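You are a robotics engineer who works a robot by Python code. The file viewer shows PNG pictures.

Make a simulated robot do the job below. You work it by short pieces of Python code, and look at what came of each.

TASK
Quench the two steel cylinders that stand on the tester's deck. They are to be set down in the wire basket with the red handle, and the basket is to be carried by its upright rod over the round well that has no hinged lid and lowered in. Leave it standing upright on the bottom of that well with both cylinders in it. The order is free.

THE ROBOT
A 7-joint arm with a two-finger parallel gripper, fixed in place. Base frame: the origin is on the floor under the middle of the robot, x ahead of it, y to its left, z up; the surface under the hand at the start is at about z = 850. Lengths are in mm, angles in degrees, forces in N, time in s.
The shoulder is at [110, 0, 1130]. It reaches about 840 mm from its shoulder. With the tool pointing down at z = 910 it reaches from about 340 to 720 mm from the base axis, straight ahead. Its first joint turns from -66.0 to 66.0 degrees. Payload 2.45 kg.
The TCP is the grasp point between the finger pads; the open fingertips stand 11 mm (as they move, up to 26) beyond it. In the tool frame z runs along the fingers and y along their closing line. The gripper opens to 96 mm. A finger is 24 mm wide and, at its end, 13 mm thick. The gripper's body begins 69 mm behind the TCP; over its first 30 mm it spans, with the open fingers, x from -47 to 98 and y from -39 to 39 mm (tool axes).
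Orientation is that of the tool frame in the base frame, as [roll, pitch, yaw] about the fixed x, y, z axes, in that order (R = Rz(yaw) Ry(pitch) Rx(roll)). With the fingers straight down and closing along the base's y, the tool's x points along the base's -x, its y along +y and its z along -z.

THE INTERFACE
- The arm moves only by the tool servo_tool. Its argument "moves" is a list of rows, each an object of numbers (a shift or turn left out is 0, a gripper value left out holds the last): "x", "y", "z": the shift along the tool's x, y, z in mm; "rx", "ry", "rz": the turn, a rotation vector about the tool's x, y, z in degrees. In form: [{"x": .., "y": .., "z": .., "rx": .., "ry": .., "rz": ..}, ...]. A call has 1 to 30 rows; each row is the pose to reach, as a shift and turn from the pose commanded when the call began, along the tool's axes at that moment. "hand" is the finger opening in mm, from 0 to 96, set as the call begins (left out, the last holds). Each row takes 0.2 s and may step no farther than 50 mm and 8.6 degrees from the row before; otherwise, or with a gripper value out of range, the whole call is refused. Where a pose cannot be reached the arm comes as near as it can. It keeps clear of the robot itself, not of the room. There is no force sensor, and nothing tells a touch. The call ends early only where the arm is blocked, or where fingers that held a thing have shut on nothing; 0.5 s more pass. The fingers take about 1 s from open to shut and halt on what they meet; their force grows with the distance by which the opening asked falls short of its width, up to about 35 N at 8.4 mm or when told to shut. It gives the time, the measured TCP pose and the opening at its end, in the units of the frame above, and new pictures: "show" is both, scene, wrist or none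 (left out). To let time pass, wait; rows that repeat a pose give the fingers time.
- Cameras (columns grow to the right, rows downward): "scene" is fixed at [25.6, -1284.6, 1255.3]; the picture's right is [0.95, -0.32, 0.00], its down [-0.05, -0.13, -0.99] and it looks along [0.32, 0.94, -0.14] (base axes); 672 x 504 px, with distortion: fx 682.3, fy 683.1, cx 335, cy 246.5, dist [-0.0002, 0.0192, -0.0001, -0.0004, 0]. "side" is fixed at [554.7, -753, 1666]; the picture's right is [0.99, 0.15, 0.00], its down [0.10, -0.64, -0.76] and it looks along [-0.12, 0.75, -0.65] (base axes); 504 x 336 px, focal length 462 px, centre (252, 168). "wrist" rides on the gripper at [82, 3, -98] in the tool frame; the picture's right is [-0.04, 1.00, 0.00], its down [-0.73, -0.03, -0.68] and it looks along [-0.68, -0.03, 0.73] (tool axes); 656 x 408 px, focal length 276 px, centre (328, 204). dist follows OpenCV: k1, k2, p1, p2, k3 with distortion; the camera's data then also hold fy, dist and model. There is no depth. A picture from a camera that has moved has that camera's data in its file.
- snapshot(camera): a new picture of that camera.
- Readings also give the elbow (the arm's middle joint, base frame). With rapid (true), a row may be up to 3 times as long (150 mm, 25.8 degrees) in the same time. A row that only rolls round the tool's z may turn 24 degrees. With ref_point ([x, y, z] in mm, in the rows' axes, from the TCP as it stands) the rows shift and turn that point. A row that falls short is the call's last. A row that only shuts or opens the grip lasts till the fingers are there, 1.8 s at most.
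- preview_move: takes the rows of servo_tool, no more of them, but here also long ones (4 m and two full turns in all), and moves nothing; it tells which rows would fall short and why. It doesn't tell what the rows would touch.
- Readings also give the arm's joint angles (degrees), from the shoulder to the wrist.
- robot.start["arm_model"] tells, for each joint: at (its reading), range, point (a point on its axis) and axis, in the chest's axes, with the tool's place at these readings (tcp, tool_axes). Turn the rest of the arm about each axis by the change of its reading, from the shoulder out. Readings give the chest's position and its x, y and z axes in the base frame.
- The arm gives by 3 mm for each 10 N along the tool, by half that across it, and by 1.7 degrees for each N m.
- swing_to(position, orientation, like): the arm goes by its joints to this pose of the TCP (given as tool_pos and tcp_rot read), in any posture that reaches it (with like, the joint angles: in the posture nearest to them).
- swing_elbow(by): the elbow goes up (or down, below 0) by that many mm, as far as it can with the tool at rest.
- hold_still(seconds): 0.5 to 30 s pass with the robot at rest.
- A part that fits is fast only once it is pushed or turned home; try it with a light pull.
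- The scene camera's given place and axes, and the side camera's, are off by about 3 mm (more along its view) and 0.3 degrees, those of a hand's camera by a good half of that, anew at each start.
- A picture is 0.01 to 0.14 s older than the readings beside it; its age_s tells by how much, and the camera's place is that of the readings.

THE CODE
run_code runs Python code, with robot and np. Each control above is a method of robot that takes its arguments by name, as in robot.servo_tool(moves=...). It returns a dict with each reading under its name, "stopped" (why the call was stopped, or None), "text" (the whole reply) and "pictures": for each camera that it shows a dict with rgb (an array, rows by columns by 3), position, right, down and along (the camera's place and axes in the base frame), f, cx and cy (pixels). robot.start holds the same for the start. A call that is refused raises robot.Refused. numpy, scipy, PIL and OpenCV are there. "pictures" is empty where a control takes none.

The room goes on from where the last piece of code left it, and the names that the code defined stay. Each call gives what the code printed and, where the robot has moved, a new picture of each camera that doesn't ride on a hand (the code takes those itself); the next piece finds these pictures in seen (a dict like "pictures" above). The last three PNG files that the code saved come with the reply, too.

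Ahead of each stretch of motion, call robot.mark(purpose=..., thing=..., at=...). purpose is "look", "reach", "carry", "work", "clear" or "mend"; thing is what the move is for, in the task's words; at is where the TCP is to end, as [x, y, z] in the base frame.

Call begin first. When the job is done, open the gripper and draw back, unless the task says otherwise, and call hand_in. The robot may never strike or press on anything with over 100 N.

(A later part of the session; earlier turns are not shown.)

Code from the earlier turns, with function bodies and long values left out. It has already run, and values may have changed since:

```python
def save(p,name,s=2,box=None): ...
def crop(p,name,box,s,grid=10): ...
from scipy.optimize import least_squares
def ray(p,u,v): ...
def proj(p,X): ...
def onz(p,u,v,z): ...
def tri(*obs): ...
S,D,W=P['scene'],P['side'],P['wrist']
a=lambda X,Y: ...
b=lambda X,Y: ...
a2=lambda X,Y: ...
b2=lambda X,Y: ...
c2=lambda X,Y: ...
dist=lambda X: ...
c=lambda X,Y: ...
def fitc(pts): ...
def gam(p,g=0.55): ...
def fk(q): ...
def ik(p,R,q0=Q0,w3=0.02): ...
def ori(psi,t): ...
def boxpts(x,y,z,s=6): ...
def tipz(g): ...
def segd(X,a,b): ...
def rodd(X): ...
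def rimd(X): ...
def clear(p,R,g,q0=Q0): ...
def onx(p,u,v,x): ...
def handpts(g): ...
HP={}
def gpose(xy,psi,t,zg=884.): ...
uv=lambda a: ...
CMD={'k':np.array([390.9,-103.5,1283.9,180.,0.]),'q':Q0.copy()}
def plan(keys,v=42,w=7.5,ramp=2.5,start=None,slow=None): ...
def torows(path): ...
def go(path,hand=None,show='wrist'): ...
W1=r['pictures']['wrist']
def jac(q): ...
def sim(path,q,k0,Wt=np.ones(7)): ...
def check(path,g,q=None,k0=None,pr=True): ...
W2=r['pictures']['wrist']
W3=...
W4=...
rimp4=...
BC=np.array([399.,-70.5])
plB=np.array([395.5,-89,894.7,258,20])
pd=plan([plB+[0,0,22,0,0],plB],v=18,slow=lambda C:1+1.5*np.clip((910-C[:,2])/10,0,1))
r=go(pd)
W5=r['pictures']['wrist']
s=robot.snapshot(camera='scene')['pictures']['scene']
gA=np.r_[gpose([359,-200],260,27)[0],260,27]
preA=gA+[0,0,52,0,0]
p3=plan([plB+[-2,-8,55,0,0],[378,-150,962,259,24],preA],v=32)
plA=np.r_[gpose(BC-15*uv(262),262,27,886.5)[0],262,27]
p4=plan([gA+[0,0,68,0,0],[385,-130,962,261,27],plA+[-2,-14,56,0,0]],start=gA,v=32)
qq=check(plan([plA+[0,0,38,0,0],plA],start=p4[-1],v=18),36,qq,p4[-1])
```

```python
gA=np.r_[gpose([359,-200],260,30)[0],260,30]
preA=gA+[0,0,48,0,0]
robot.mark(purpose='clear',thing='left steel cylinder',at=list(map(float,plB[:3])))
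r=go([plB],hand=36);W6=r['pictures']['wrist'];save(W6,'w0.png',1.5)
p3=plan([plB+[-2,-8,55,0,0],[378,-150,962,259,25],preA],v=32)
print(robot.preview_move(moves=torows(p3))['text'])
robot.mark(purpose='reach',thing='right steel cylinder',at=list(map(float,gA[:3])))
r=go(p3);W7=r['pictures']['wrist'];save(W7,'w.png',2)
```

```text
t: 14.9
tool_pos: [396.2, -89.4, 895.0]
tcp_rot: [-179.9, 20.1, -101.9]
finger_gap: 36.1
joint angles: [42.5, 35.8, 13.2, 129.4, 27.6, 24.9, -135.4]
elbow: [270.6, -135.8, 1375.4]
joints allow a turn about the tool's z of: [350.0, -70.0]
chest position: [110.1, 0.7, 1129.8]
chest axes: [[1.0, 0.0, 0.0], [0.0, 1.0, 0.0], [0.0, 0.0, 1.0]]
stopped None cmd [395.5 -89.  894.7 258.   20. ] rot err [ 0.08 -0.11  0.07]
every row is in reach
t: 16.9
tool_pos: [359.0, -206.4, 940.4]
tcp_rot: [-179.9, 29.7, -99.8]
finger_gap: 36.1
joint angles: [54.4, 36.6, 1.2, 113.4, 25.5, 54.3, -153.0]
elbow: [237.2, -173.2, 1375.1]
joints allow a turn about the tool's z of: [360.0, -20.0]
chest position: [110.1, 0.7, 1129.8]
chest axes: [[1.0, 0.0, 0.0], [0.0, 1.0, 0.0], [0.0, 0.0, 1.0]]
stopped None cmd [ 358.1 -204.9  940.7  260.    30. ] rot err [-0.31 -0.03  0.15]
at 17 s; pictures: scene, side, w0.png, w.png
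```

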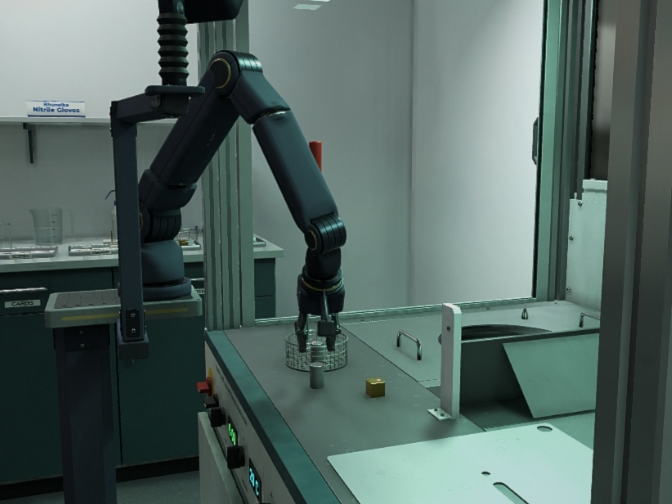

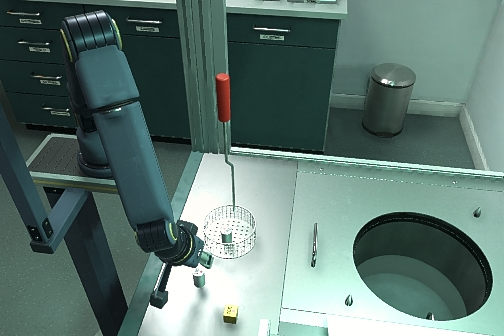

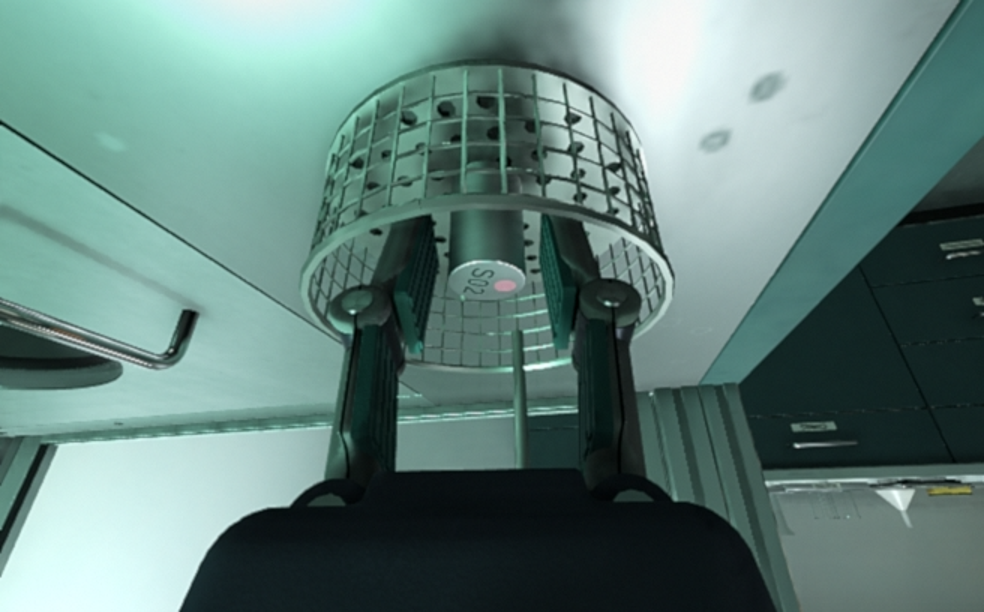

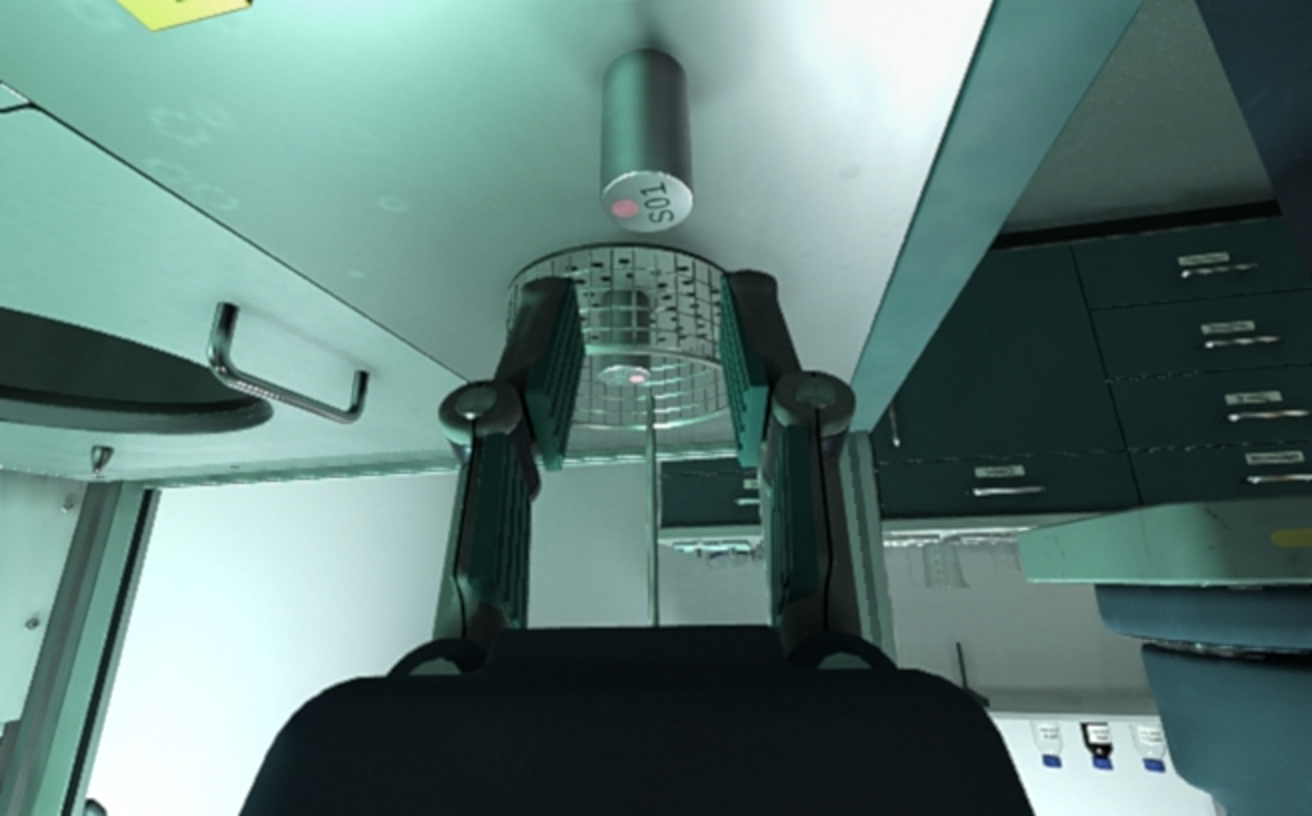

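```python
At=onz(W7,647/2,200/2,889.3);print('A top',At,'B in basket',onz(W6,487/1.5,279/1.5,892.3))
Axy=At[:2]+[-1.0-0.7,0.5]
if np.linalg.norm(Axy-[359,-200])<5:
    gA=np.r_[gpose(Axy,260,30,883.5)[0],260,30]
    r=go(plan([gA],v=18),hand=42,show='none')
    if r['stopped'] is None and np.linalg.norm(np.array(r['tool_pos'])-gA[:3])<4:
        r=go([gA],hand=0);W8=r['pictures']['wrist'];save(W8,'w.png',2)
```

```text
A top [ 360.62389626 -201.24427214  889.3       ] B in basket [395.9171479  -87.07910929 892.3       ]
t: 18.6
tool_pos: [358.2, -203.9, 893.2]
tcp_rot: [-179.9, 29.7, -99.8]
finger_gap: 42.0
joint angles: [55.5, 43.9, 2.4, 113.0, 26.7, 47.7, -156.0]
elbow: [247.8, -200.9, 1343.2]
joints allow a turn about the tool's z of: [360.0, -20.0]
chest position: [110.1, 0.7, 1129.8]
chest axes: [[1.0, 0.0, 0.0], [0.0, 1.0, 0.0], [0.0, 0.0, 1.0]]
stopped None cmd [ 358.1 -205.7  892.2  260.    30. ] rot err [-0.31 -0.03  0.15]
t: 19.7
tool_pos: [358.1, -204.0, 893.2]
tcp_rot: [-179.9, 29.7, -99.8]
finger_gap: 24.9
joint angles: [55.5, 43.9, 2.4, 113.0, 26.7, 47.7, -156.1]
elbow: [247.8, -200.9, 1343.2]
joints allow a turn about the tool's z of: [360.0, -20.0]
chest position: [110.1, 0.7, 1129.8]
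chest axes: [[1.0, 0.0, 0.0], [0.0, 1.0, 0.0], [0.0, 0.0, 1.0]]
stopped None cmd [ 358.1 -205.7  892.2  260.    30. ] rot err [-0.31 -0.03  0.15]
at 20 s; pictures: scene, side, w.png
```

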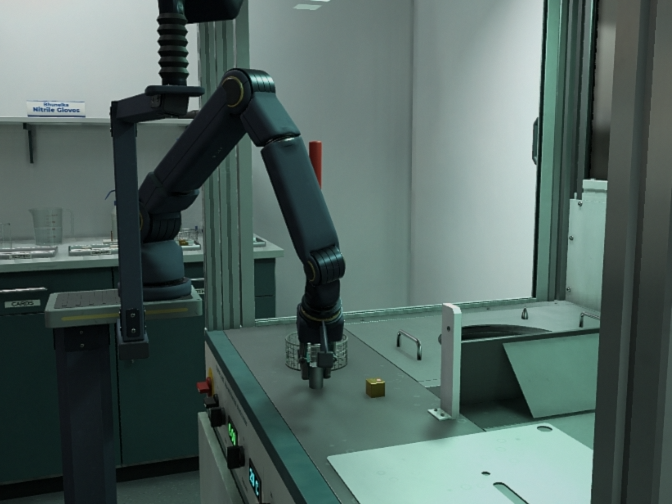

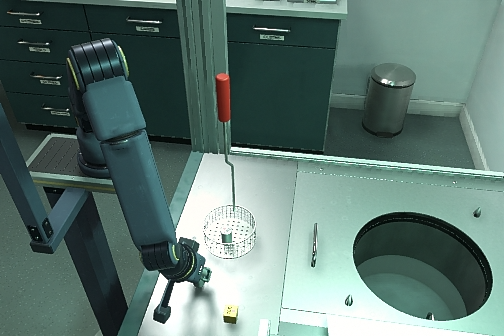

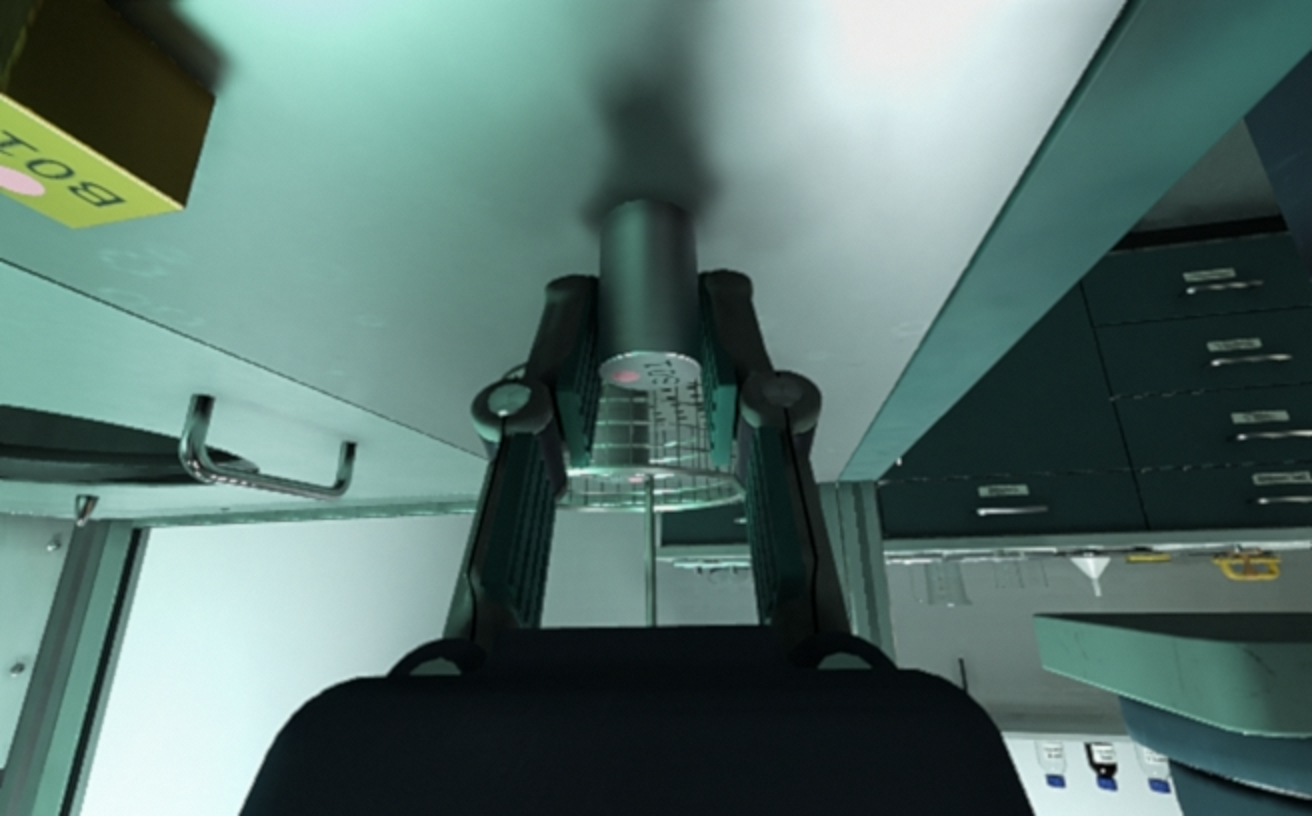

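```python
off=onz(W8,649/2,371/2,889.3)[:2]-np.array(r['tool_pos'][:2]);print(off, onz(W8,647/2,199/2,850)[:2]-12.5*uv(260)-np.array(r['tool_pos'][:2]))
plA=np.array([401.,-57.5,894.8,260,30])
p4=plan([gA+[0,0,66,0,0],[382,-135,958,260,30],[397,-82,948,260,30],plA+[-.5,-2,42,0,0],plA],v=30,slow=lambda C:1+(C[:,1]>-100)*(0.6*np.clip((C[:,1]+100)/30,0,1)+2*np.clip((910-C[:,2])/10,0,1)))
qq=check(p4,24)
for k in p4:
    c_=k[:2]+[.6,3.4];zb=k[2]-42.2
    print(round(zb),'to B',round(np.hypot(max(np.linalg.norm(c_-[396,-87.5])-25,0),max(zb-893,0))),'to rim',round(np.hypot(max(abs(np.linalg.norm(c_-BC)-59)-14.5,0),max(zb-899,0))))
print(robot.preview_move(moves=torows(p4))['text'])
```

```text
[0.38662803 0.8848873 ] [0.06274693 2.61044817]
[ 358 -206  898  260   30] rod 162 fore 159 rim 56 deck 20 self 201 ymax -178 err 0.0 [  56   43    2  113   27   49 -156] [ 247. -197. 1346.]
[ 359 -204  915  260   30] rod 153 fore 155 rim 55 deck 37 self 201 ymax -177 err 0.0 [  55   40    2  113   26   51 -154] [ 242. -188. 1357.]
[ 361 -197  941  260   30] rod 135 fore 148 rim 53 deck 63 self 201 ymax -169 err 0.0 [  54   36    2  114   26   54 -152] [ 235. -171. 1374.]
[ 368 -176  958  260   30] rod 109 fore 134 rim 48 deck 79 self 197 ymax -148 err 0.0 [  52   32    3  117   27   54 -150] [ 231. -153. 1387.]
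[ 377 -148  958  260   30] rod 82 fore 115 rim 34 deck 79 self 189 ymax -121 err 0.0 [  50   31    4  120   29   51 -148] [ 234. -142. 1392.]
[ 386 -121  955  260   30] rod 58 fore 95 rim 26 deck 77 self 182 ymax -94 err 0.0 [  47   30    6  123   31   48 -146] [ 239. -133. 1395.]
[393 -94 950 260  30] rod 36 fore 75 rim 31 deck 72 self 178 ymax -67 err 0.0 [  44   30    8  126   33   44 -145] [ 245. -125. 1396.]
[398 -74 944 260  30] rod 22 fore 58 rim 35 deck 65 self 175 ymax -46 err 0.0 [  43   30   10  128   35   41 -144] [ 250. -122. 1395.]
[400 -63 931 260  30] rod 21 fore 49 rim 22 deck 52 self 173 ymax -35 err 0.0 [  42   32   11  128   37   38 -145] [ 259. -126. 1388.]
[401 -59 913 260  30] rod 20 fore 49 rim 13 deck 35 self 172 ymax -32 err 0.0 [  42   36   12  129   39   34 -147] [ 270. -136. 1376.]
[401 -58 901 260  30] rod 19 fore 50 rim 12 deck 23 self 172 ymax -30 err 0.0 [  42   38   13  128   40   32 -148] [ 276. -143. 1367.]
[401 -58 896 260  30] rod 19 fore 51 rim 12 deck 18 self 172 ymax -30 err 0.0 [  43   39   13  128   40   32 -149] [ 279. -146. 1364.]
[401 -58 895 260  30] rod 19 fore 51 rim 12 deck 16 self 172 ymax -30 err 0.0 [  43   39   13  128   40   31 -149] [ 280. -147. 1363.]
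856 to B 96 to rim 64
873 to B 94 to rim 63
899 to B 87 to rim 55
915 to B 68 to rim 37
915 to B 42 to rim 17
913 to B 21 to rim 14
908 to B 15 to rim 25
902 to B 9 to rim 44
888 to B 4 to rim 33
871 to B 7 to rim 29
859 to B 8 to rim 28
854 to B 9 to rim 28
853 to B 9 to rim 28
every row is in reach
at 20 s; pictures: scene, side
```

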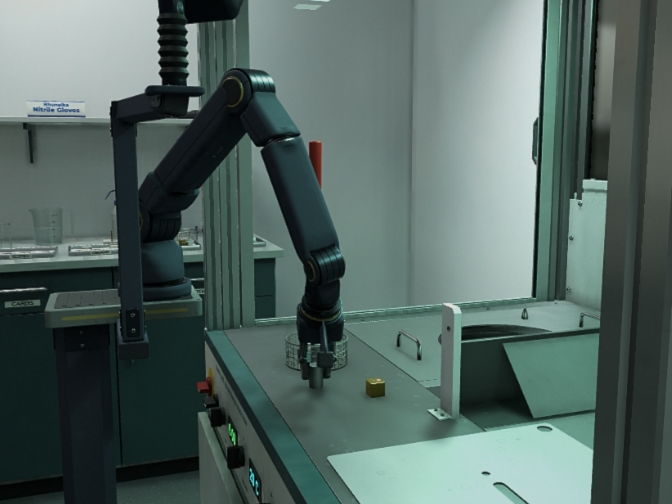

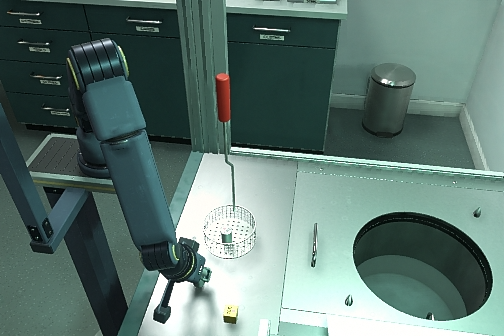

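```python
plA=np.array([401.5,-55,894.8,260,30])
p4=plan([gA+[0,0,66,0,0],[382,-135,958,260,30],[398,-76,951,260,30],plA+[0,0,47,0,0],plA],v=30,slow=lambda C:1+(C[:,1]>-100)*(1.0*np.clip((C[:,1]+100)/30,0,1)+2*np.clip((910-C[:,2])/10,0,1)))
X=HP[24]
for k in p4[5:]:
    c_=k[:2]+[.4,2.4];zb=k[2]-42.2
    print(round(zb),'to B',round(np.hypot(max(np.linalg.norm(c_-[396,-87.5])-25,0),max(zb-893,0))),'rod',round(rodd(X@ori(*k[3:]).T+k[:3]).min()))
robot.mark(purpose='carry',thing='right steel cylinder',at=list(map(float,plA[:3])))
r=go(p4);W9=r['pictures']['wrist'];save(W9,'w.png',2)
s=robot.snapshot(camera='side')['pictures']['side'];crop(s,'a.png',(170,170,290,290),8)
```

```text
914 to B 25 rod 62
912 to B 19 rod 39
908 to B 15 rod 24
905 to B 12 rod 14
894 to B 7 rod 14
880 to B 9 rod 17
866 to B 10 rod 16
858 to B 10 rod 16
854 to B 10 rod 16
853 to B 10 rod 16
t: 22.9
tool_pos: [400.4, -55.0, 895.9]
tcp_rot: [-180.0, 29.7, -99.8]
finger_gap: 24.9
joint angles: [42.2, 38.7, 13.3, 128.7, 40.2, 31.0, -149.0]
elbow: [276.9, -146.3, 1367.1]
joints allow a turn about the tool's z of: [350.0, -60.0]
chest position: [110.1, 0.7, 1129.8]
chest axes: [[1.0, 0.0, 0.0], [0.0, 1.0, 0.0], [0.0, 0.0, 1.0]]
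stopped None cmd [401.5 -55.  894.8 260.   30. ] rot err [-0.3   0.05  0.2 ]
at 23 s; pictures: scene, side, w.png, a.png
```

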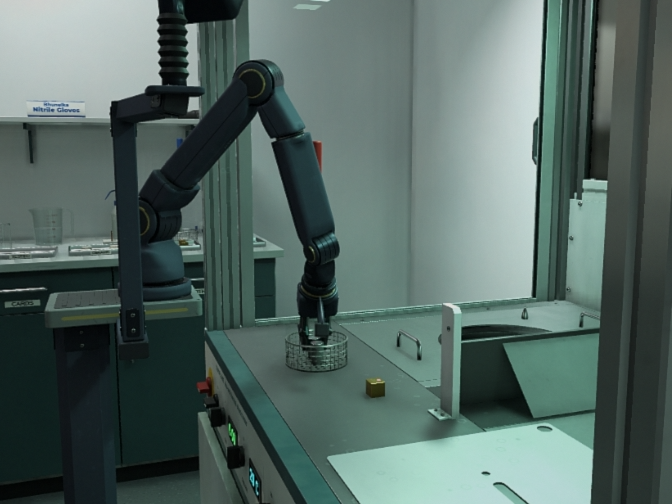

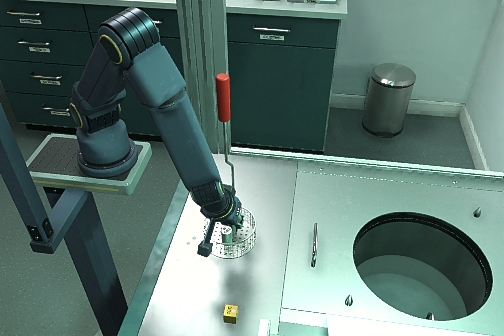

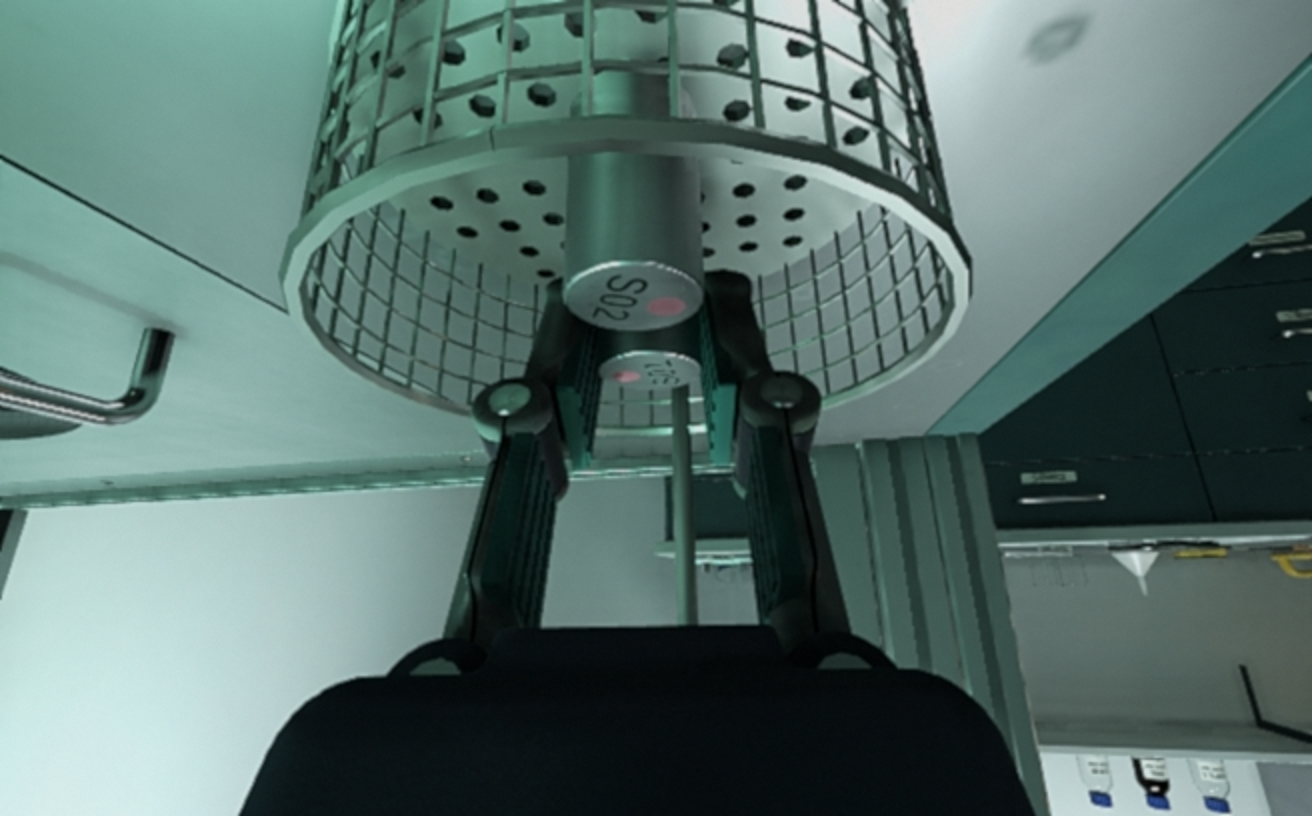

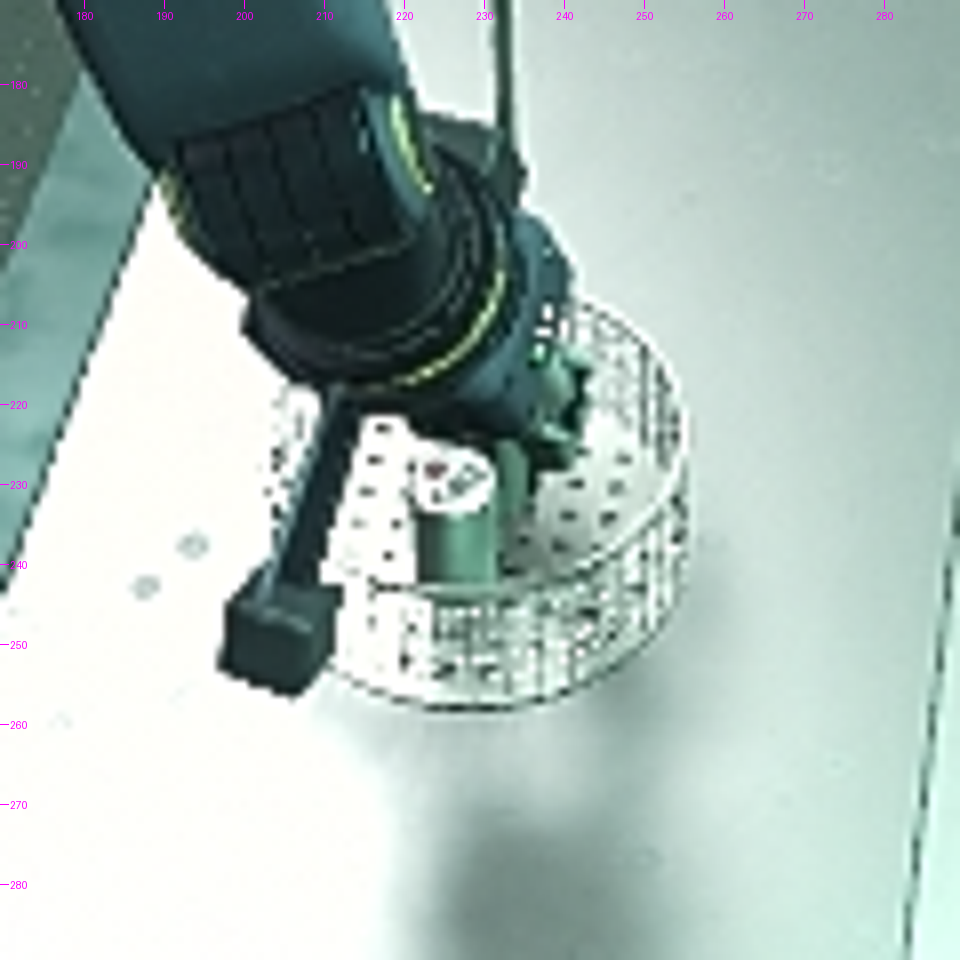

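```python
from scipy.ndimage import map_coordinates, gaussian_filter
def edges(p,cx,cy,z,R,ths,sign,rng=2.5):
    g=gaussian_filter((p['rgb'].astype(float).mean(2)),0.6);out=[]
    for th in np.radians(ths):
        u=proj(p,[cx+R*np.cos(th),cy+R*np.sin(th),z])[0];t=proj(p,[cx+R*np.cos(th+.01),cy+R*np.sin(th+.01),z])[0]-u
        n=np.array([t[1],-t[0]]);n/=np.linalg.norm(n)
        if n@(u-proj(p,[cx,cy,z])[0])<0:n=-n
        s=np.arange(-rng,rng,.1);pts=u+s[:,None]*n
        v=map_coordinates(g,[pts[:,1]-.5,pts[:,0]-.5],order=3);d=np.gradient(v)*sign;out.append(pts[d.argmax()])
    return np.array(out)
E={'D':[edges(D,823.2,-65.3,852,146.7,np.r_[-70:250:4],1),edges(D,822.3,-69.1,700,141,np.arange(10,128,3),-1),edges(D,823.2,-66.1,620,139.7,np.arange(35,115,3),-1)],
   'W':[edges(W,817.6,-70.8,852,143.7,np.r_[-70:95:4,170:265:4],1),edges(W,813.3,-70.7,700,140.1,np.arange(-45,42,3),-1),edges(W,819.8,-72.1,620,136.2,np.arange(-40,35,3),-1)]}
for n,p in(('D',D),('W',W)):
  for zt in(850,853):
    def f(q):
        cx,cy,R0_,R1,zl,zb=q;o=[]
        for e,z,R in zip(E[n],(zt,zl,zb),(R0_,R1,R1)):
            o.append(np.linalg.norm(np.array([onz(p,u,v,z) for u,v in e])[:,:2]-[cx,cy],axis=1)-R)
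        return np.concatenate(o)
    s_=least_squares(f,[820,-68,145,140,700,620],loss='soft_l1',f_scale=.7);print(n,zt,s_.x.round(1),s_.fun.std().round(2))
print('F2',tri(c2(467,648),(W3,925/2,507/2),(W4,50,85),(W7,227/2,308/2),(W8,203/2,399/2)),onz(D,939/3,795/3,852))
print('F1',tri((W1,1015/2,353/2),(W3,1056/2,453/2),(W4,153,322/2),(W7,181,374/2),(W8,349/2,444/2)))
Hc=np.array([399.,-70.5])
tH=52
gH=np.r_[gpose(Hc,222,tH,1222)[0],222,tH]
preH=gH+np.r_[52*uv(222),-6,0,0]
p5=plan([plA+[-2,-10,50,0,0],[385,-130,975,258,31],[368,-152,1090,242,40],[352,-135,1200,226,50],preH],v=40)
qq=check(p5,36);print(robot.preview_move(moves=torows(p5))['text'])
qH=check(plan([gH],start=preH,v=20),48,qq,preH)
```

```text
D 850 [824.  -63.7 147.6 141.6 691.7 612. ] 0.35
D 853 [823.  -66.2 147.  141.1 695.3 615.9] 0.35
W 850 [819.8 -70.6 145.  139.  694.1 613.9] 0.57
W 853 [816.9 -70.8 144.2 138.2 698.  618.3] 0.57
F2 (array([ 591. , -122.1,  850.4]), [4.4, 1.0, 1.5, 2.6, 0.6]) [ 590.26888632 -114.21123596  852.        ]
F1 (array([593.4, -25.9, 849.6]), [2.0, 0.7, 1.0, 1.5, 1.0])
[401 -57 902 260  30] rod 20 fore 49 rim 8 deck 25 self 172 ymax -28 err 0.0 [  42   38   13  128   40   32 -148] [ 276. -142. 1368.]
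[400 -64 924 260  30] rod 26 fore 51 rim 16 deck 46 self 173 ymax -36 err 0.0 [  42   34   11  128   38   37 -146] [ 263. -130. 1383.]
[395 -85 952 259  30] rod 28 fore 69 rim 33 deck 75 self 174 ymax -57 err 0.0 [  44   29    9  127   35   43 -144] [ 243. -121. 1398.]
[ 388 -116  973  258   31] rod 46 fore 94 rim 45 deck 96 self 177 ymax -86 err 0.0 [  47   27    6  124   32   50 -144] [ 228. -123. 1405.]
[ 381 -133 1004  254   33] rod 66 fore 114 rim 76 deck 127 self 180 ymax -102 err 0.0 [  50   23    5  122   32   57 -143] [ 210. -116. 1415.]
[ 376 -142 1038  249   36] rod 72 fore 130 rim 110 deck 160 self 183 ymax -108 err 0.0 [  53   19    4  121   34   63 -141] [ 191. -104. 1425.]
[ 371 -146 1071  245   39] rod 57 fore 146 rim 144 deck 194 self 185 ymax -110 err 0.0 [  55   15    2  121   36   69 -138] [ 174.  -88. 1434.]
[ 366 -147 1105  240   41] rod 55 fore 160 rim 178 deck 228 self 186 ymax -109 err 0.0 [  57   10    1  121   38   74 -135] [ 157.  -71. 1442.]
[ 361 -145 1138  235   44] rod 54 fore 174 rim 211 deck 262 self 183 ymax -105 err 0.0 [  59    6    0  121   41   78 -131] [ 141.  -50. 1448.]
[ 357 -138 1171  230   47] rod 45 fore 186 rim 244 deck 295 self 180 ymax -97 err 0.0 [  60    1   -1  121   44   82 -127] [ 126.  -27. 1452.]
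[ 354 -127 1200  226   50] rod 35 fore 194 rim 274 deck 324 self 179 ymax -85 err 0.0 [  61   -5   -2  122   47   85 -122] [ 1.100e+02 -1.000e+00  1.453e+03]
[ 354 -115 1217  223   52] rod 28 fore 195 rim 291 deck 338 self 174 ymax -74 err 0.0 [  61   -9   -2  124   49   86 -119] [  99.   18. 1453.]
[ 355 -111 1222  222   52] rod 26 fore 195 rim 296 deck 342 self 170 ymax -69 err 0.0 [  61  -10   -2  124   50   86 -117] [  96.   25. 1452.]
every row is in reach
[ 357 -109 1223  222   52] rod 27 fore 192 rim 297 deck 342 self 169 ymax -63 err 0.0 [  60  -10   -1  124   50   85 -117] [  95.   26. 1452.]
[ 363 -103 1224  222   52] rod 21 fore 185 rim 298 deck 343 self 169 ymax -57 err 0.0 [  60  -11    0  124   51   84 -116] [  94.   28. 1452.]
[ 374  -93 1225  222   52] rod 14 fore 172 rim 300 deck 345 self 169 ymax -47 err 0.0 [  59  -11    2  125   52   82 -114] [  93.   31. 1452.]
[ 384  -84 1227  222   52] rod 13 fore 160 rim 302 deck 346 self 170 ymax -38 err 0.0 [  57  -12    3  125   53   81 -112] [  91.   33. 1451.]
[ 391  -78 1228  222   52] rod 13 fore 153 rim 303 deck 347 self 171 ymax -32 err 0.0 [  57  -12    5  125   54   80 -111] [  91.   34. 1451.]
[ 393  -76 1228  222   52] rod 13 fore 150 rim 304 deck 348 self 171 ymax -30 err 0.0 [  57  -12    5  125   54   79 -111] [  91.   35. 1451.]
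at 23 s; pictures: scene, side
```

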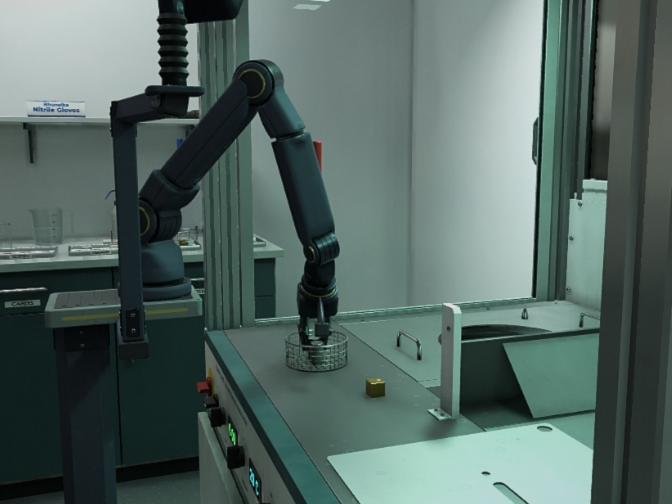

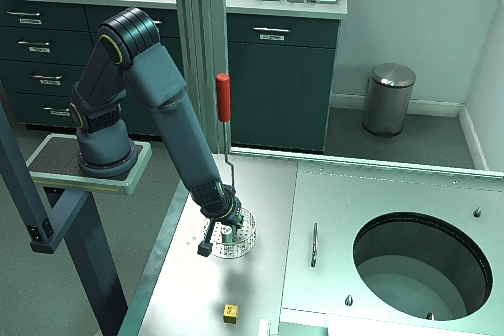

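```python
print('bolt1',tri((S,266/2,631/2),(D,101/3,692/3)),'bolt2',tri((S,268/2,660/2),(D,112/3,713/3)))
print('mast foot corner',tri((S,297/2,712/2),(D,155/3,758/3)))
def ony(p,u,v,y):
    o,d=ray(p,u,v); return (o+d*(y-o[1])/d[1]).round()
for y in(-250,-300,-350,-400,-450,-500):
    print(y,'mast top',ony(S,118,104,y),'neck',ony(S,174,88,y),'plate edge',ony(S,204,90,y),'head corner',ony(S,238,15,y))
s=robot.snapshot(camera='scene')['pictures']['scene'];crop(gam(s,.6),'a.png',(40,0,280,380),3,20)
crop(gam(D,.6),'b.png',(0,0,170,336),3,20)
```

```text
bolt1 (array([  60.2, -239.1, 1008.8]), [2.1, 2.1]) bolt2 (array([  60.3, -237.8,  986.5]), [2.9, 2.9])
mast foot corner (array([  78.8, -239.1,  945.3]), [4.1, 4.1])
-250 mast top [  53. -250. 1318.] neck [ 132. -250. 1342.] plate edge [ 175. -250. 1341.] head corner [ 228. -250. 1450.]
-300 mast top [  52. -300. 1315.] neck [ 127. -300. 1338.] plate edge [ 168. -300. 1336.] head corner [ 218. -300. 1441.]
-350 mast top [  51. -350. 1312.] neck [ 122. -350. 1334.] plate edge [ 161. -350. 1332.] head corner [ 208. -350. 1431.]
-400 mast top [  49. -400. 1309.] neck [ 117. -400. 1330.] plate edge [ 153. -400. 1328.] head corner [ 199. -400. 1422.]
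-450 mast top [  48. -450. 1306.] neck [ 111. -450. 1325.] plate edge [ 146. -450. 1324.] head corner [ 189. -450. 1412.]
-500 mast top [  47. -500. 1303.] neck [ 106. -500. 1321.] plate edge [ 139. -500. 1320.] head corner [ 179. -500. 1403.]
at 23 s; pictures: a.png, b.png
```

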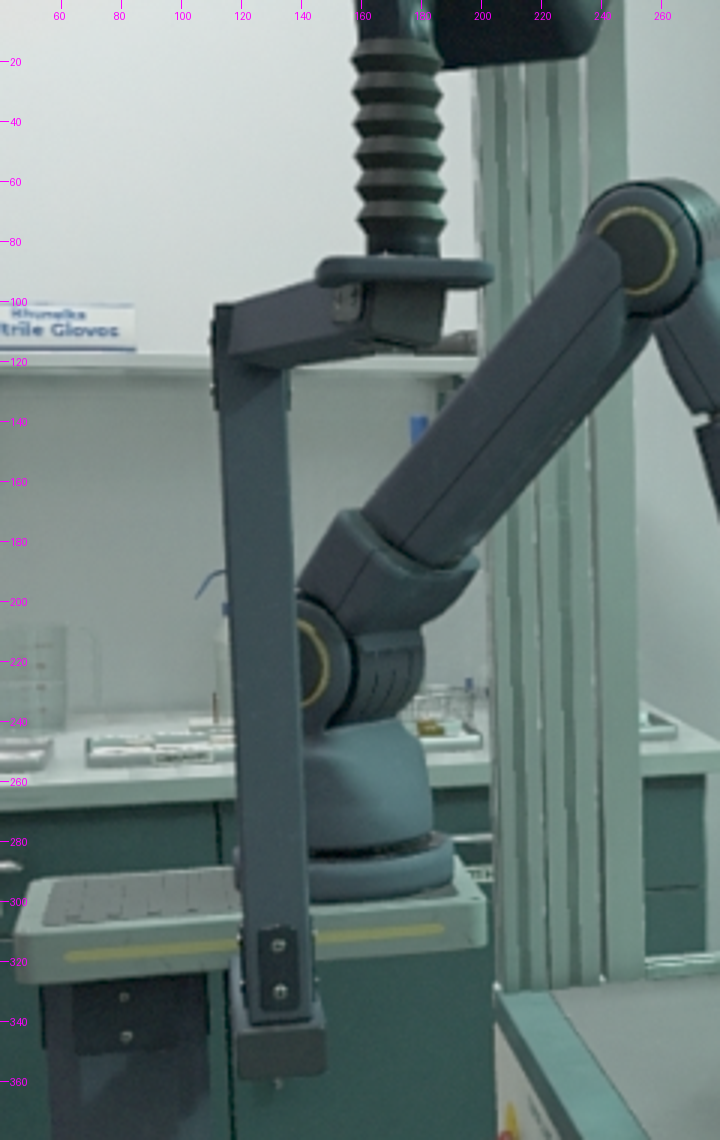

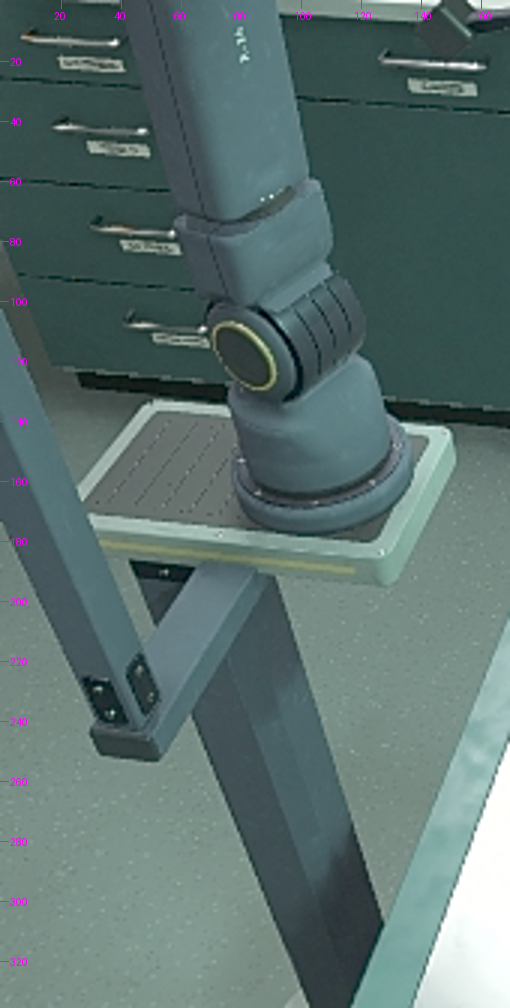

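```python
def mk(tH,psi0,psi1,zg=1222,xw=810):
    gH=np.r_[gpose(Hc,psi0,tH,zg)[0],psi0,tH]
    preH=gH+np.r_[52*uv(psi0),-6,0,0]
    p5=plan([plA+[-2,-10,50,0,0],[385,-130,975,256,31],[364,-148,1090,234,41],[346,-125,1200,psi0+5,tH-2],preH],v=40,start=plA)
    top=np.r_[gpose([xw,-70],psi1,tH,zg+62)[0],psi1,tH]
    low=top-[0,0,62+215,0,0]
    p6=plan([gH+[0,0,64,0,0],[540,-72,top[2]+3,(psi0*.7+psi1*.3),tH],top+[-70,0,0,2,0],top,top-[0,0,90,0,0],low],start=gH,v=30,ramp=4)
    return gH,preH,p5,p6
for tH,psi1 in((52,195),(52,200),(55,200),(48,190)):
    gH,preH,p5,p6=mk(tH,210,psi1)
    q=sim(p5,CMD['q'],CMD['k']);print(tH,psi1,'pre',q[-1].round(),q[:,0].max().round());q=sim([gH],q[-1],preH)[-1]
    Qs=sim(np.vstack([p6,p6[-1]-[0,0,25,0,0]]),q,gH);print(len(p6),'min q4',Qs[:,3].min().round(),'min q6',Qs[:,5].min().round(),'max step',np.abs(np.diff(Qs,axis=0)).max(0).round(),Qs[-1].round(),fk(Qs[-1])[2][3].round())
gH,preH,p5,p6=mk(52,210,197)
qq=check(p5,36);print(robot.preview_move(moves=torows(p5))['text'])
qq=check(p6,22,sim([gH],qq,preH)[-1],gH)
```

```text
52 195 pre [  62.  -19.   -2.  131.   53.   79. -110.] 62.0
28 min q4 39.0 min q6 9.0 max step [ 5.  7.  4. 11.  6.  6.  6.] [ 29.  62.  32.  70.  16.   9. -55.] [ 374. -131. 1262.]
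52 200 pre [  62.  -19.   -2.  131.   53.   79. -110.] 62.0
28 min q4 34.0 min q6 14.0 max step [ 5.  7.  4. 12.  5.  6.  5.] [ 31.  63.  33.  67.  22.  14. -65.] [ 375. -138. 1255.]
55 200 pre [  63.  -18.   -3.  133.   55.   80. -113.] 63.0
28 min q4 41.0 min q6 11.0 max step [ 5.  6.  4. 11.  5.  5.  5.] [ 33.  65.  37.  69.  28.  11. -74.] [ 370. -151. 1249.]
48 190 pre [  61.  -20.   -1.  130.   49.   78. -106.] 61.0
28 min q4 33.0 min q6 10.0 max step [ 5.  7.  4. 13.  7.  7.  7.] [ 23.  59.  24.  69.   4.  10. -32.] [ 380. -103. 1274.]
[401 -57 902 260  30] rod 20 fore 49 rim 8 deck 24 self 172 ymax -28 err 0.0 [  42   38   13  128   40   32 -148] [ 276. -142. 1368.]
[400 -64 923 260  30] rod 26 fore 51 rim 15 deck 45 self 173 ymax -35 err 0.0 [  42   34   11  128   38   36 -146] [ 263. -131. 1383.]
[395 -84 951 259  30] rod 27 fore 68 rim 32 deck 73 self 174 ymax -55 err 0.0 [  44   29    9  127   35   43 -144] [ 244. -121. 1398.]
[ 388 -113  971  256   31] rod 45 fore 93 rim 43 deck 93 self 177 ymax -83 err 0.0 [  47   27    7  125   33   49 -144] [ 228. -122. 1405.]
[ 381 -130  999  251   33] rod 63 fore 113 rim 70 deck 121 self 178 ymax -98 err 0.0 [  51   23    5  124   34   54 -143] [ 209. -116. 1415.]
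[ 375 -138 1027  246   36] rod 75 fore 129 rim 99 deck 150 self 180 ymax -103 err 0.0 [  53   19    4  124   36   59 -140] [ 191. -104. 1425.]
[ 370 -142 1056  240   38] rod 60 fore 143 rim 129 deck 179 self 181 ymax -104 err 0.0 [  55   15    3  125   38   64 -138] [ 173.  -88. 1435.]
[ 365 -143 1086  235   41] rod 51 fore 156 rim 158 deck 209 self 182 ymax -104 err 0.0 [  57   10    1  125   41   68 -135] [ 156.  -69. 1443.]
[ 360 -141 1116  230   43] rod 50 fore 168 rim 188 deck 239 self 178 ymax -101 err 0.0 [  59    5    0  126   43   72 -131] [ 139.  -46. 1449.]
[ 355 -136 1146  224   46] rod 48 fore 179 rim 219 deck 270 self 172 ymax -95 err 0.0 [  60   -1   -1  127   45   75 -127] [ 122.  -20. 1453.]
[ 350 -128 1176  219   48] rod 38 fore 188 rim 249 deck 300 self 164 ymax -87 err 0.0 [  61   -7   -2  128   48   77 -122] [ 104.    9. 1453.]
[ 348 -116 1202  214   50] rod 31 fore 194 rim 276 deck 326 self 148 ymax -75 err 0.0 [  62  -13   -2  130   50   79 -116] [  87.   40. 1450.]
[ 347 -105 1218  211   52] rod 27 fore 195 rim 292 deck 338 self 135 ymax -64 err 0.0 [  62  -17   -2  131   52   79 -112] [  76.   62. 1446.]
[ 347 -100 1222  210   52] rod 26 fore 195 rim 296 deck 342 self 131 ymax -59 err 0.0 [  62  -19   -2  131   53   79 -110] [  72.   70. 1444.]
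every row is in reach
[ 392  -74 1232  210   52] rod 0 fore 152 rim 307 deck 351 self 146 ymax -39 err 0.0 [  58  -19    6  130   57   72 -103] [  71.   71. 1443.]
[ 393  -74 1243  210   52] rod 0 fore 157 rim 318 deck 362 self 151 ymax -39 err 0.0 [  58  -20    6  128   57   74 -100] [  70.   73. 1443.]
[ 399  -74 1261  210   52] rod 0 fore 164 rim 336 deck 380 self 163 ymax -39 err 0.0 [ 58 -20   7 124  56  75 -97] [  69.   73. 1443.]
[ 416  -74 1280  209   52] rod 0 fore 165 rim 354 deck 400 self 183 ymax -39 err 0.0 [ 58 -19   9 120  56  75 -92] [  73.   68. 1444.]
[ 443  -74 1291  209   52] rod 19 fore 158 rim 361 deck 410 self 198 ymax -38 err 0.0 [ 57 -16  13 115  57  71 -88] [  82.   55. 1448.]
[ 473  -73 1293  208   52] rod 36 fore 146 rim 361 deck 412 self 207 ymax -38 err 0.0 [ 56 -12  17 112  56  67 -85] [  94.   39. 1451.]
[ 502  -73 1293  207   52] rod 28 fore 136 rim 361 deck 412 self 208 ymax -38 err 0.0 [ 55  -8  20 108  55  62 -81] [ 107.   21. 1453.]
[ 532  -72 1293  206   52] rod 26 fore 130 rim 361 deck 412 self 207 ymax -38 err 0.0 [ 53  -4  23 104  53  57 -77] [ 122.    3. 1453.]
[ 561  -72 1293  205   52] rod 35 fore 128 rim 361 deck 412 self 207 ymax -38 err 0.0 [ 51   1  26  99  49  53 -72] [ 139.  -16. 1452.]
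[ 591  -72 1292  204   52] rod 48 fore 128 rim 361 deck 412 self 206 ymax -38 err 0.0 [ 49   6  27  94  45  49 -67] [ 158.  -34. 1448.]
[ 621  -72 1292  203   52] rod 65 fore 129 rim 362 deck 411 self 206 ymax -38 err 0.0 [ 45  11  28  89  39  47 -61] [ 179.  -50. 1442.]
[ 650  -72 1291  202   52] rod 87 fore 129 rim 365 deck 411 self 206 ymax -39 err 0.0 [ 41  16  27  83  34  45 -55] [ 203.  -62. 1433.]
[ 680  -72 1291  201   52] rod 112 fore 127 rim 371 deck 410 self 206 ymax -39 err 0.0 [ 36  21  25  76  28  44 -50] [ 228.  -70. 1423.]
[ 709  -72 1291  200   52] rod 139 fore 122 rim 378 deck 410 self 206 ymax -39 err 0.0 [ 31  26  23  68  24  45 -45] [ 256.  -75. 1409.]
[ 739  -72 1290  199   52] rod 166 fore 111 rim 388 deck 410 self 206 ymax -40 err 0.0 [ 27  32  21  59  20  47 -40] [ 285.  -76. 1391.]
[ 769  -72 1290  198   52] rod 194 fore 94 rim 400 deck 410 self 206 ymax -40 err 0.0 [ 22  38  18  47  17  50 -36] [ 317.  -74. 1367.]
[ 794  -72 1278  197   52] rod 218 fore 74 rim 401 deck 397 self 207 ymax -40 err 0.0 [ 19  45  16  37  15  53 -33] [ 346.  -72. 1339.]
[ 802  -72 1250  197   52] rod 216 fore 66 rim 381 deck 369 self 206 ymax -40 err 0.0 [ 19  46  17  42  15  48 -35] [ 348.  -74. 1336.]
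[ 802  -72 1220  197   52] rod 203 fore 59 rim 357 deck 340 self 206 ymax -40 err 0.0 [ 21  45  18  49  16  42 -38] [ 344.  -79. 1339.]
[ 802  -72 1191  197   52] rod 193 fore 51 rim 333 deck 310 self 206 ymax -40 err 0.0 [ 22  45  20  54  17  37 -41] [ 343.  -84. 1338.]
[ 802  -72 1161  197   52] rod 188 fore 42 rim 311 deck 280 self 206 ymax -40 err 0.0 [ 23  46  21  59  18  32 -43] [ 345.  -90. 1334.]
[ 802  -72 1131  197   52] rod 186 fore 34 rim 288 deck 251 self 207 ymax -40 err 0.0 [ 25  48  23  62  19  28 -46] [ 348.  -96. 1327.]
[ 802  -72 1102  197   52] rod 186 fore 28 rim 266 deck 221 self 208 ymax -40 err 0.0 [ 26  50  25  65  20  24 -49] [ 352. -103. 1317.]
[ 802  -72 1072  197   52] rod 186 fore 28 rim 244 deck 192 self 210 ymax -40 err 0.0 [ 27  53  27  67  20  20 -52] [ 358. -111. 1305.]
[ 802  -72 1046  197   52] rod 186 fore 32 rim 227 deck 166 self 211 ymax -40 err 0.0 [ 28  55  28  68  20  17 -54] [ 363. -118. 1293.]
[ 802  -72 1028  197   52] rod 187 fore 36 rim 216 deck 147 self 212 ymax -40 err 0.0 [ 29  57  30  68  20  15 -56] [ 366. -124. 1283.]
[ 802  -72 1017  197   52] rod 188 fore 39 rim 210 deck 136 self 212 ymax -40 err 0.0 [ 29  59  30  69  19  14 -57] [ 369. -127. 1277.]
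[ 802  -72 1013  197   52] rod 189 fore 40 rim 208 deck 133 self 212 ymax -40 err 0.0 [ 29  59  31  69  19  13 -57] [ 369. -128. 1275.]
at 23 s; pictures: scene, side
```

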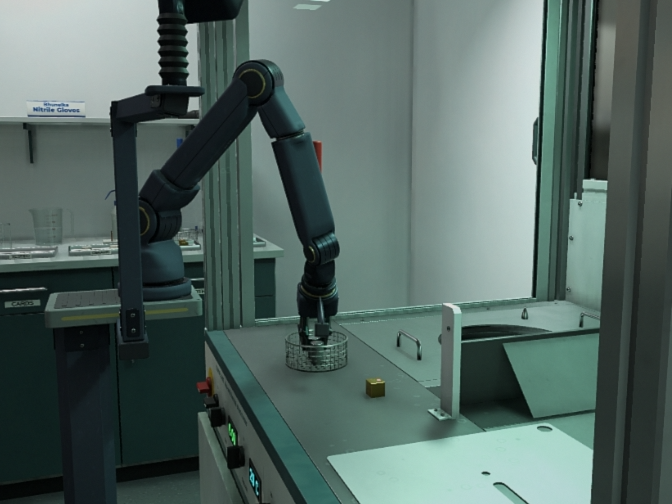

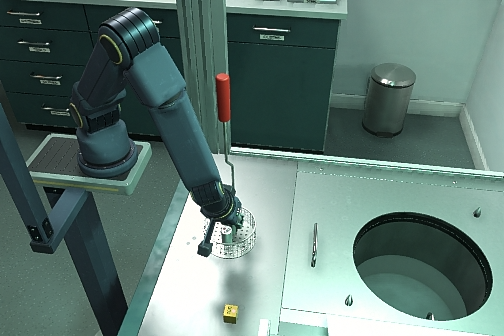

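```python
gH,preH,p5,p6=mk(52,212,200)
robot.mark(purpose='clear',thing='right steel cylinder',at=list(map(float,plA[:3])))
r=go([plA],hand=36,show='none')
robot.mark(purpose='reach',thing="wire basket's upright rod with the red handle",at=list(map(float,gH[:3])))
r=go(p5);W10=r['pictures']['wrist'];save(W10,'w.png',2)
s=robot.snapshot(camera='side')['pictures']['side'];crop(s,'a.png',(170,170,290,290),8)
```

```text
t: 23.7
tool_pos: [400.4, -55.1, 894.7]
tcp_rot: [180.0, 29.8, -99.9]
finger_gap: 35.9
joint angles: [42.3, 39.0, 13.3, 128.7, 40.3, 30.8, -149.1]
elbow: [280.9, -146.0, 1361.5]
joints allow a turn about the tool's z of: [350.0, -60.0]
chest position: [110.1, 0.7, 1129.8]
chest axes: [[1.0, 0.0, 0.0], [0.0, 1.0, 0.0], [0.0, 0.0, 1.0]]
stopped None cmd [401.5 -55.  894.8 260.   30. ] rot err [-0.2   0.03  0.1 ]
t: 26.6
tool_pos: [349.2, -100.6, 1221.6]
tcp_rot: [180.0, 52.0, -148.3]
finger_gap: 35.9
joint angles: [51.9, -18.1, -9.2, 130.6, 50.8, 77.2, -108.9]
elbow: [60.7, 54.6, 1446.1]
joints allow a turn about the tool's z of: [280.0, -70.0]
chest position: [110.1, 0.7, 1129.8]
chest axes: [[1.0, 0.0, 0.0], [0.0, 1.0, 0.0], [0.0, 0.0, 1.0]]
stopped None cmd [ 348.2 -102.2 1222.2  212.    52. ] rot err [ 0.   0.  -0.3]
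at 27 s; pictures: scene, side, w.png, a.png
```

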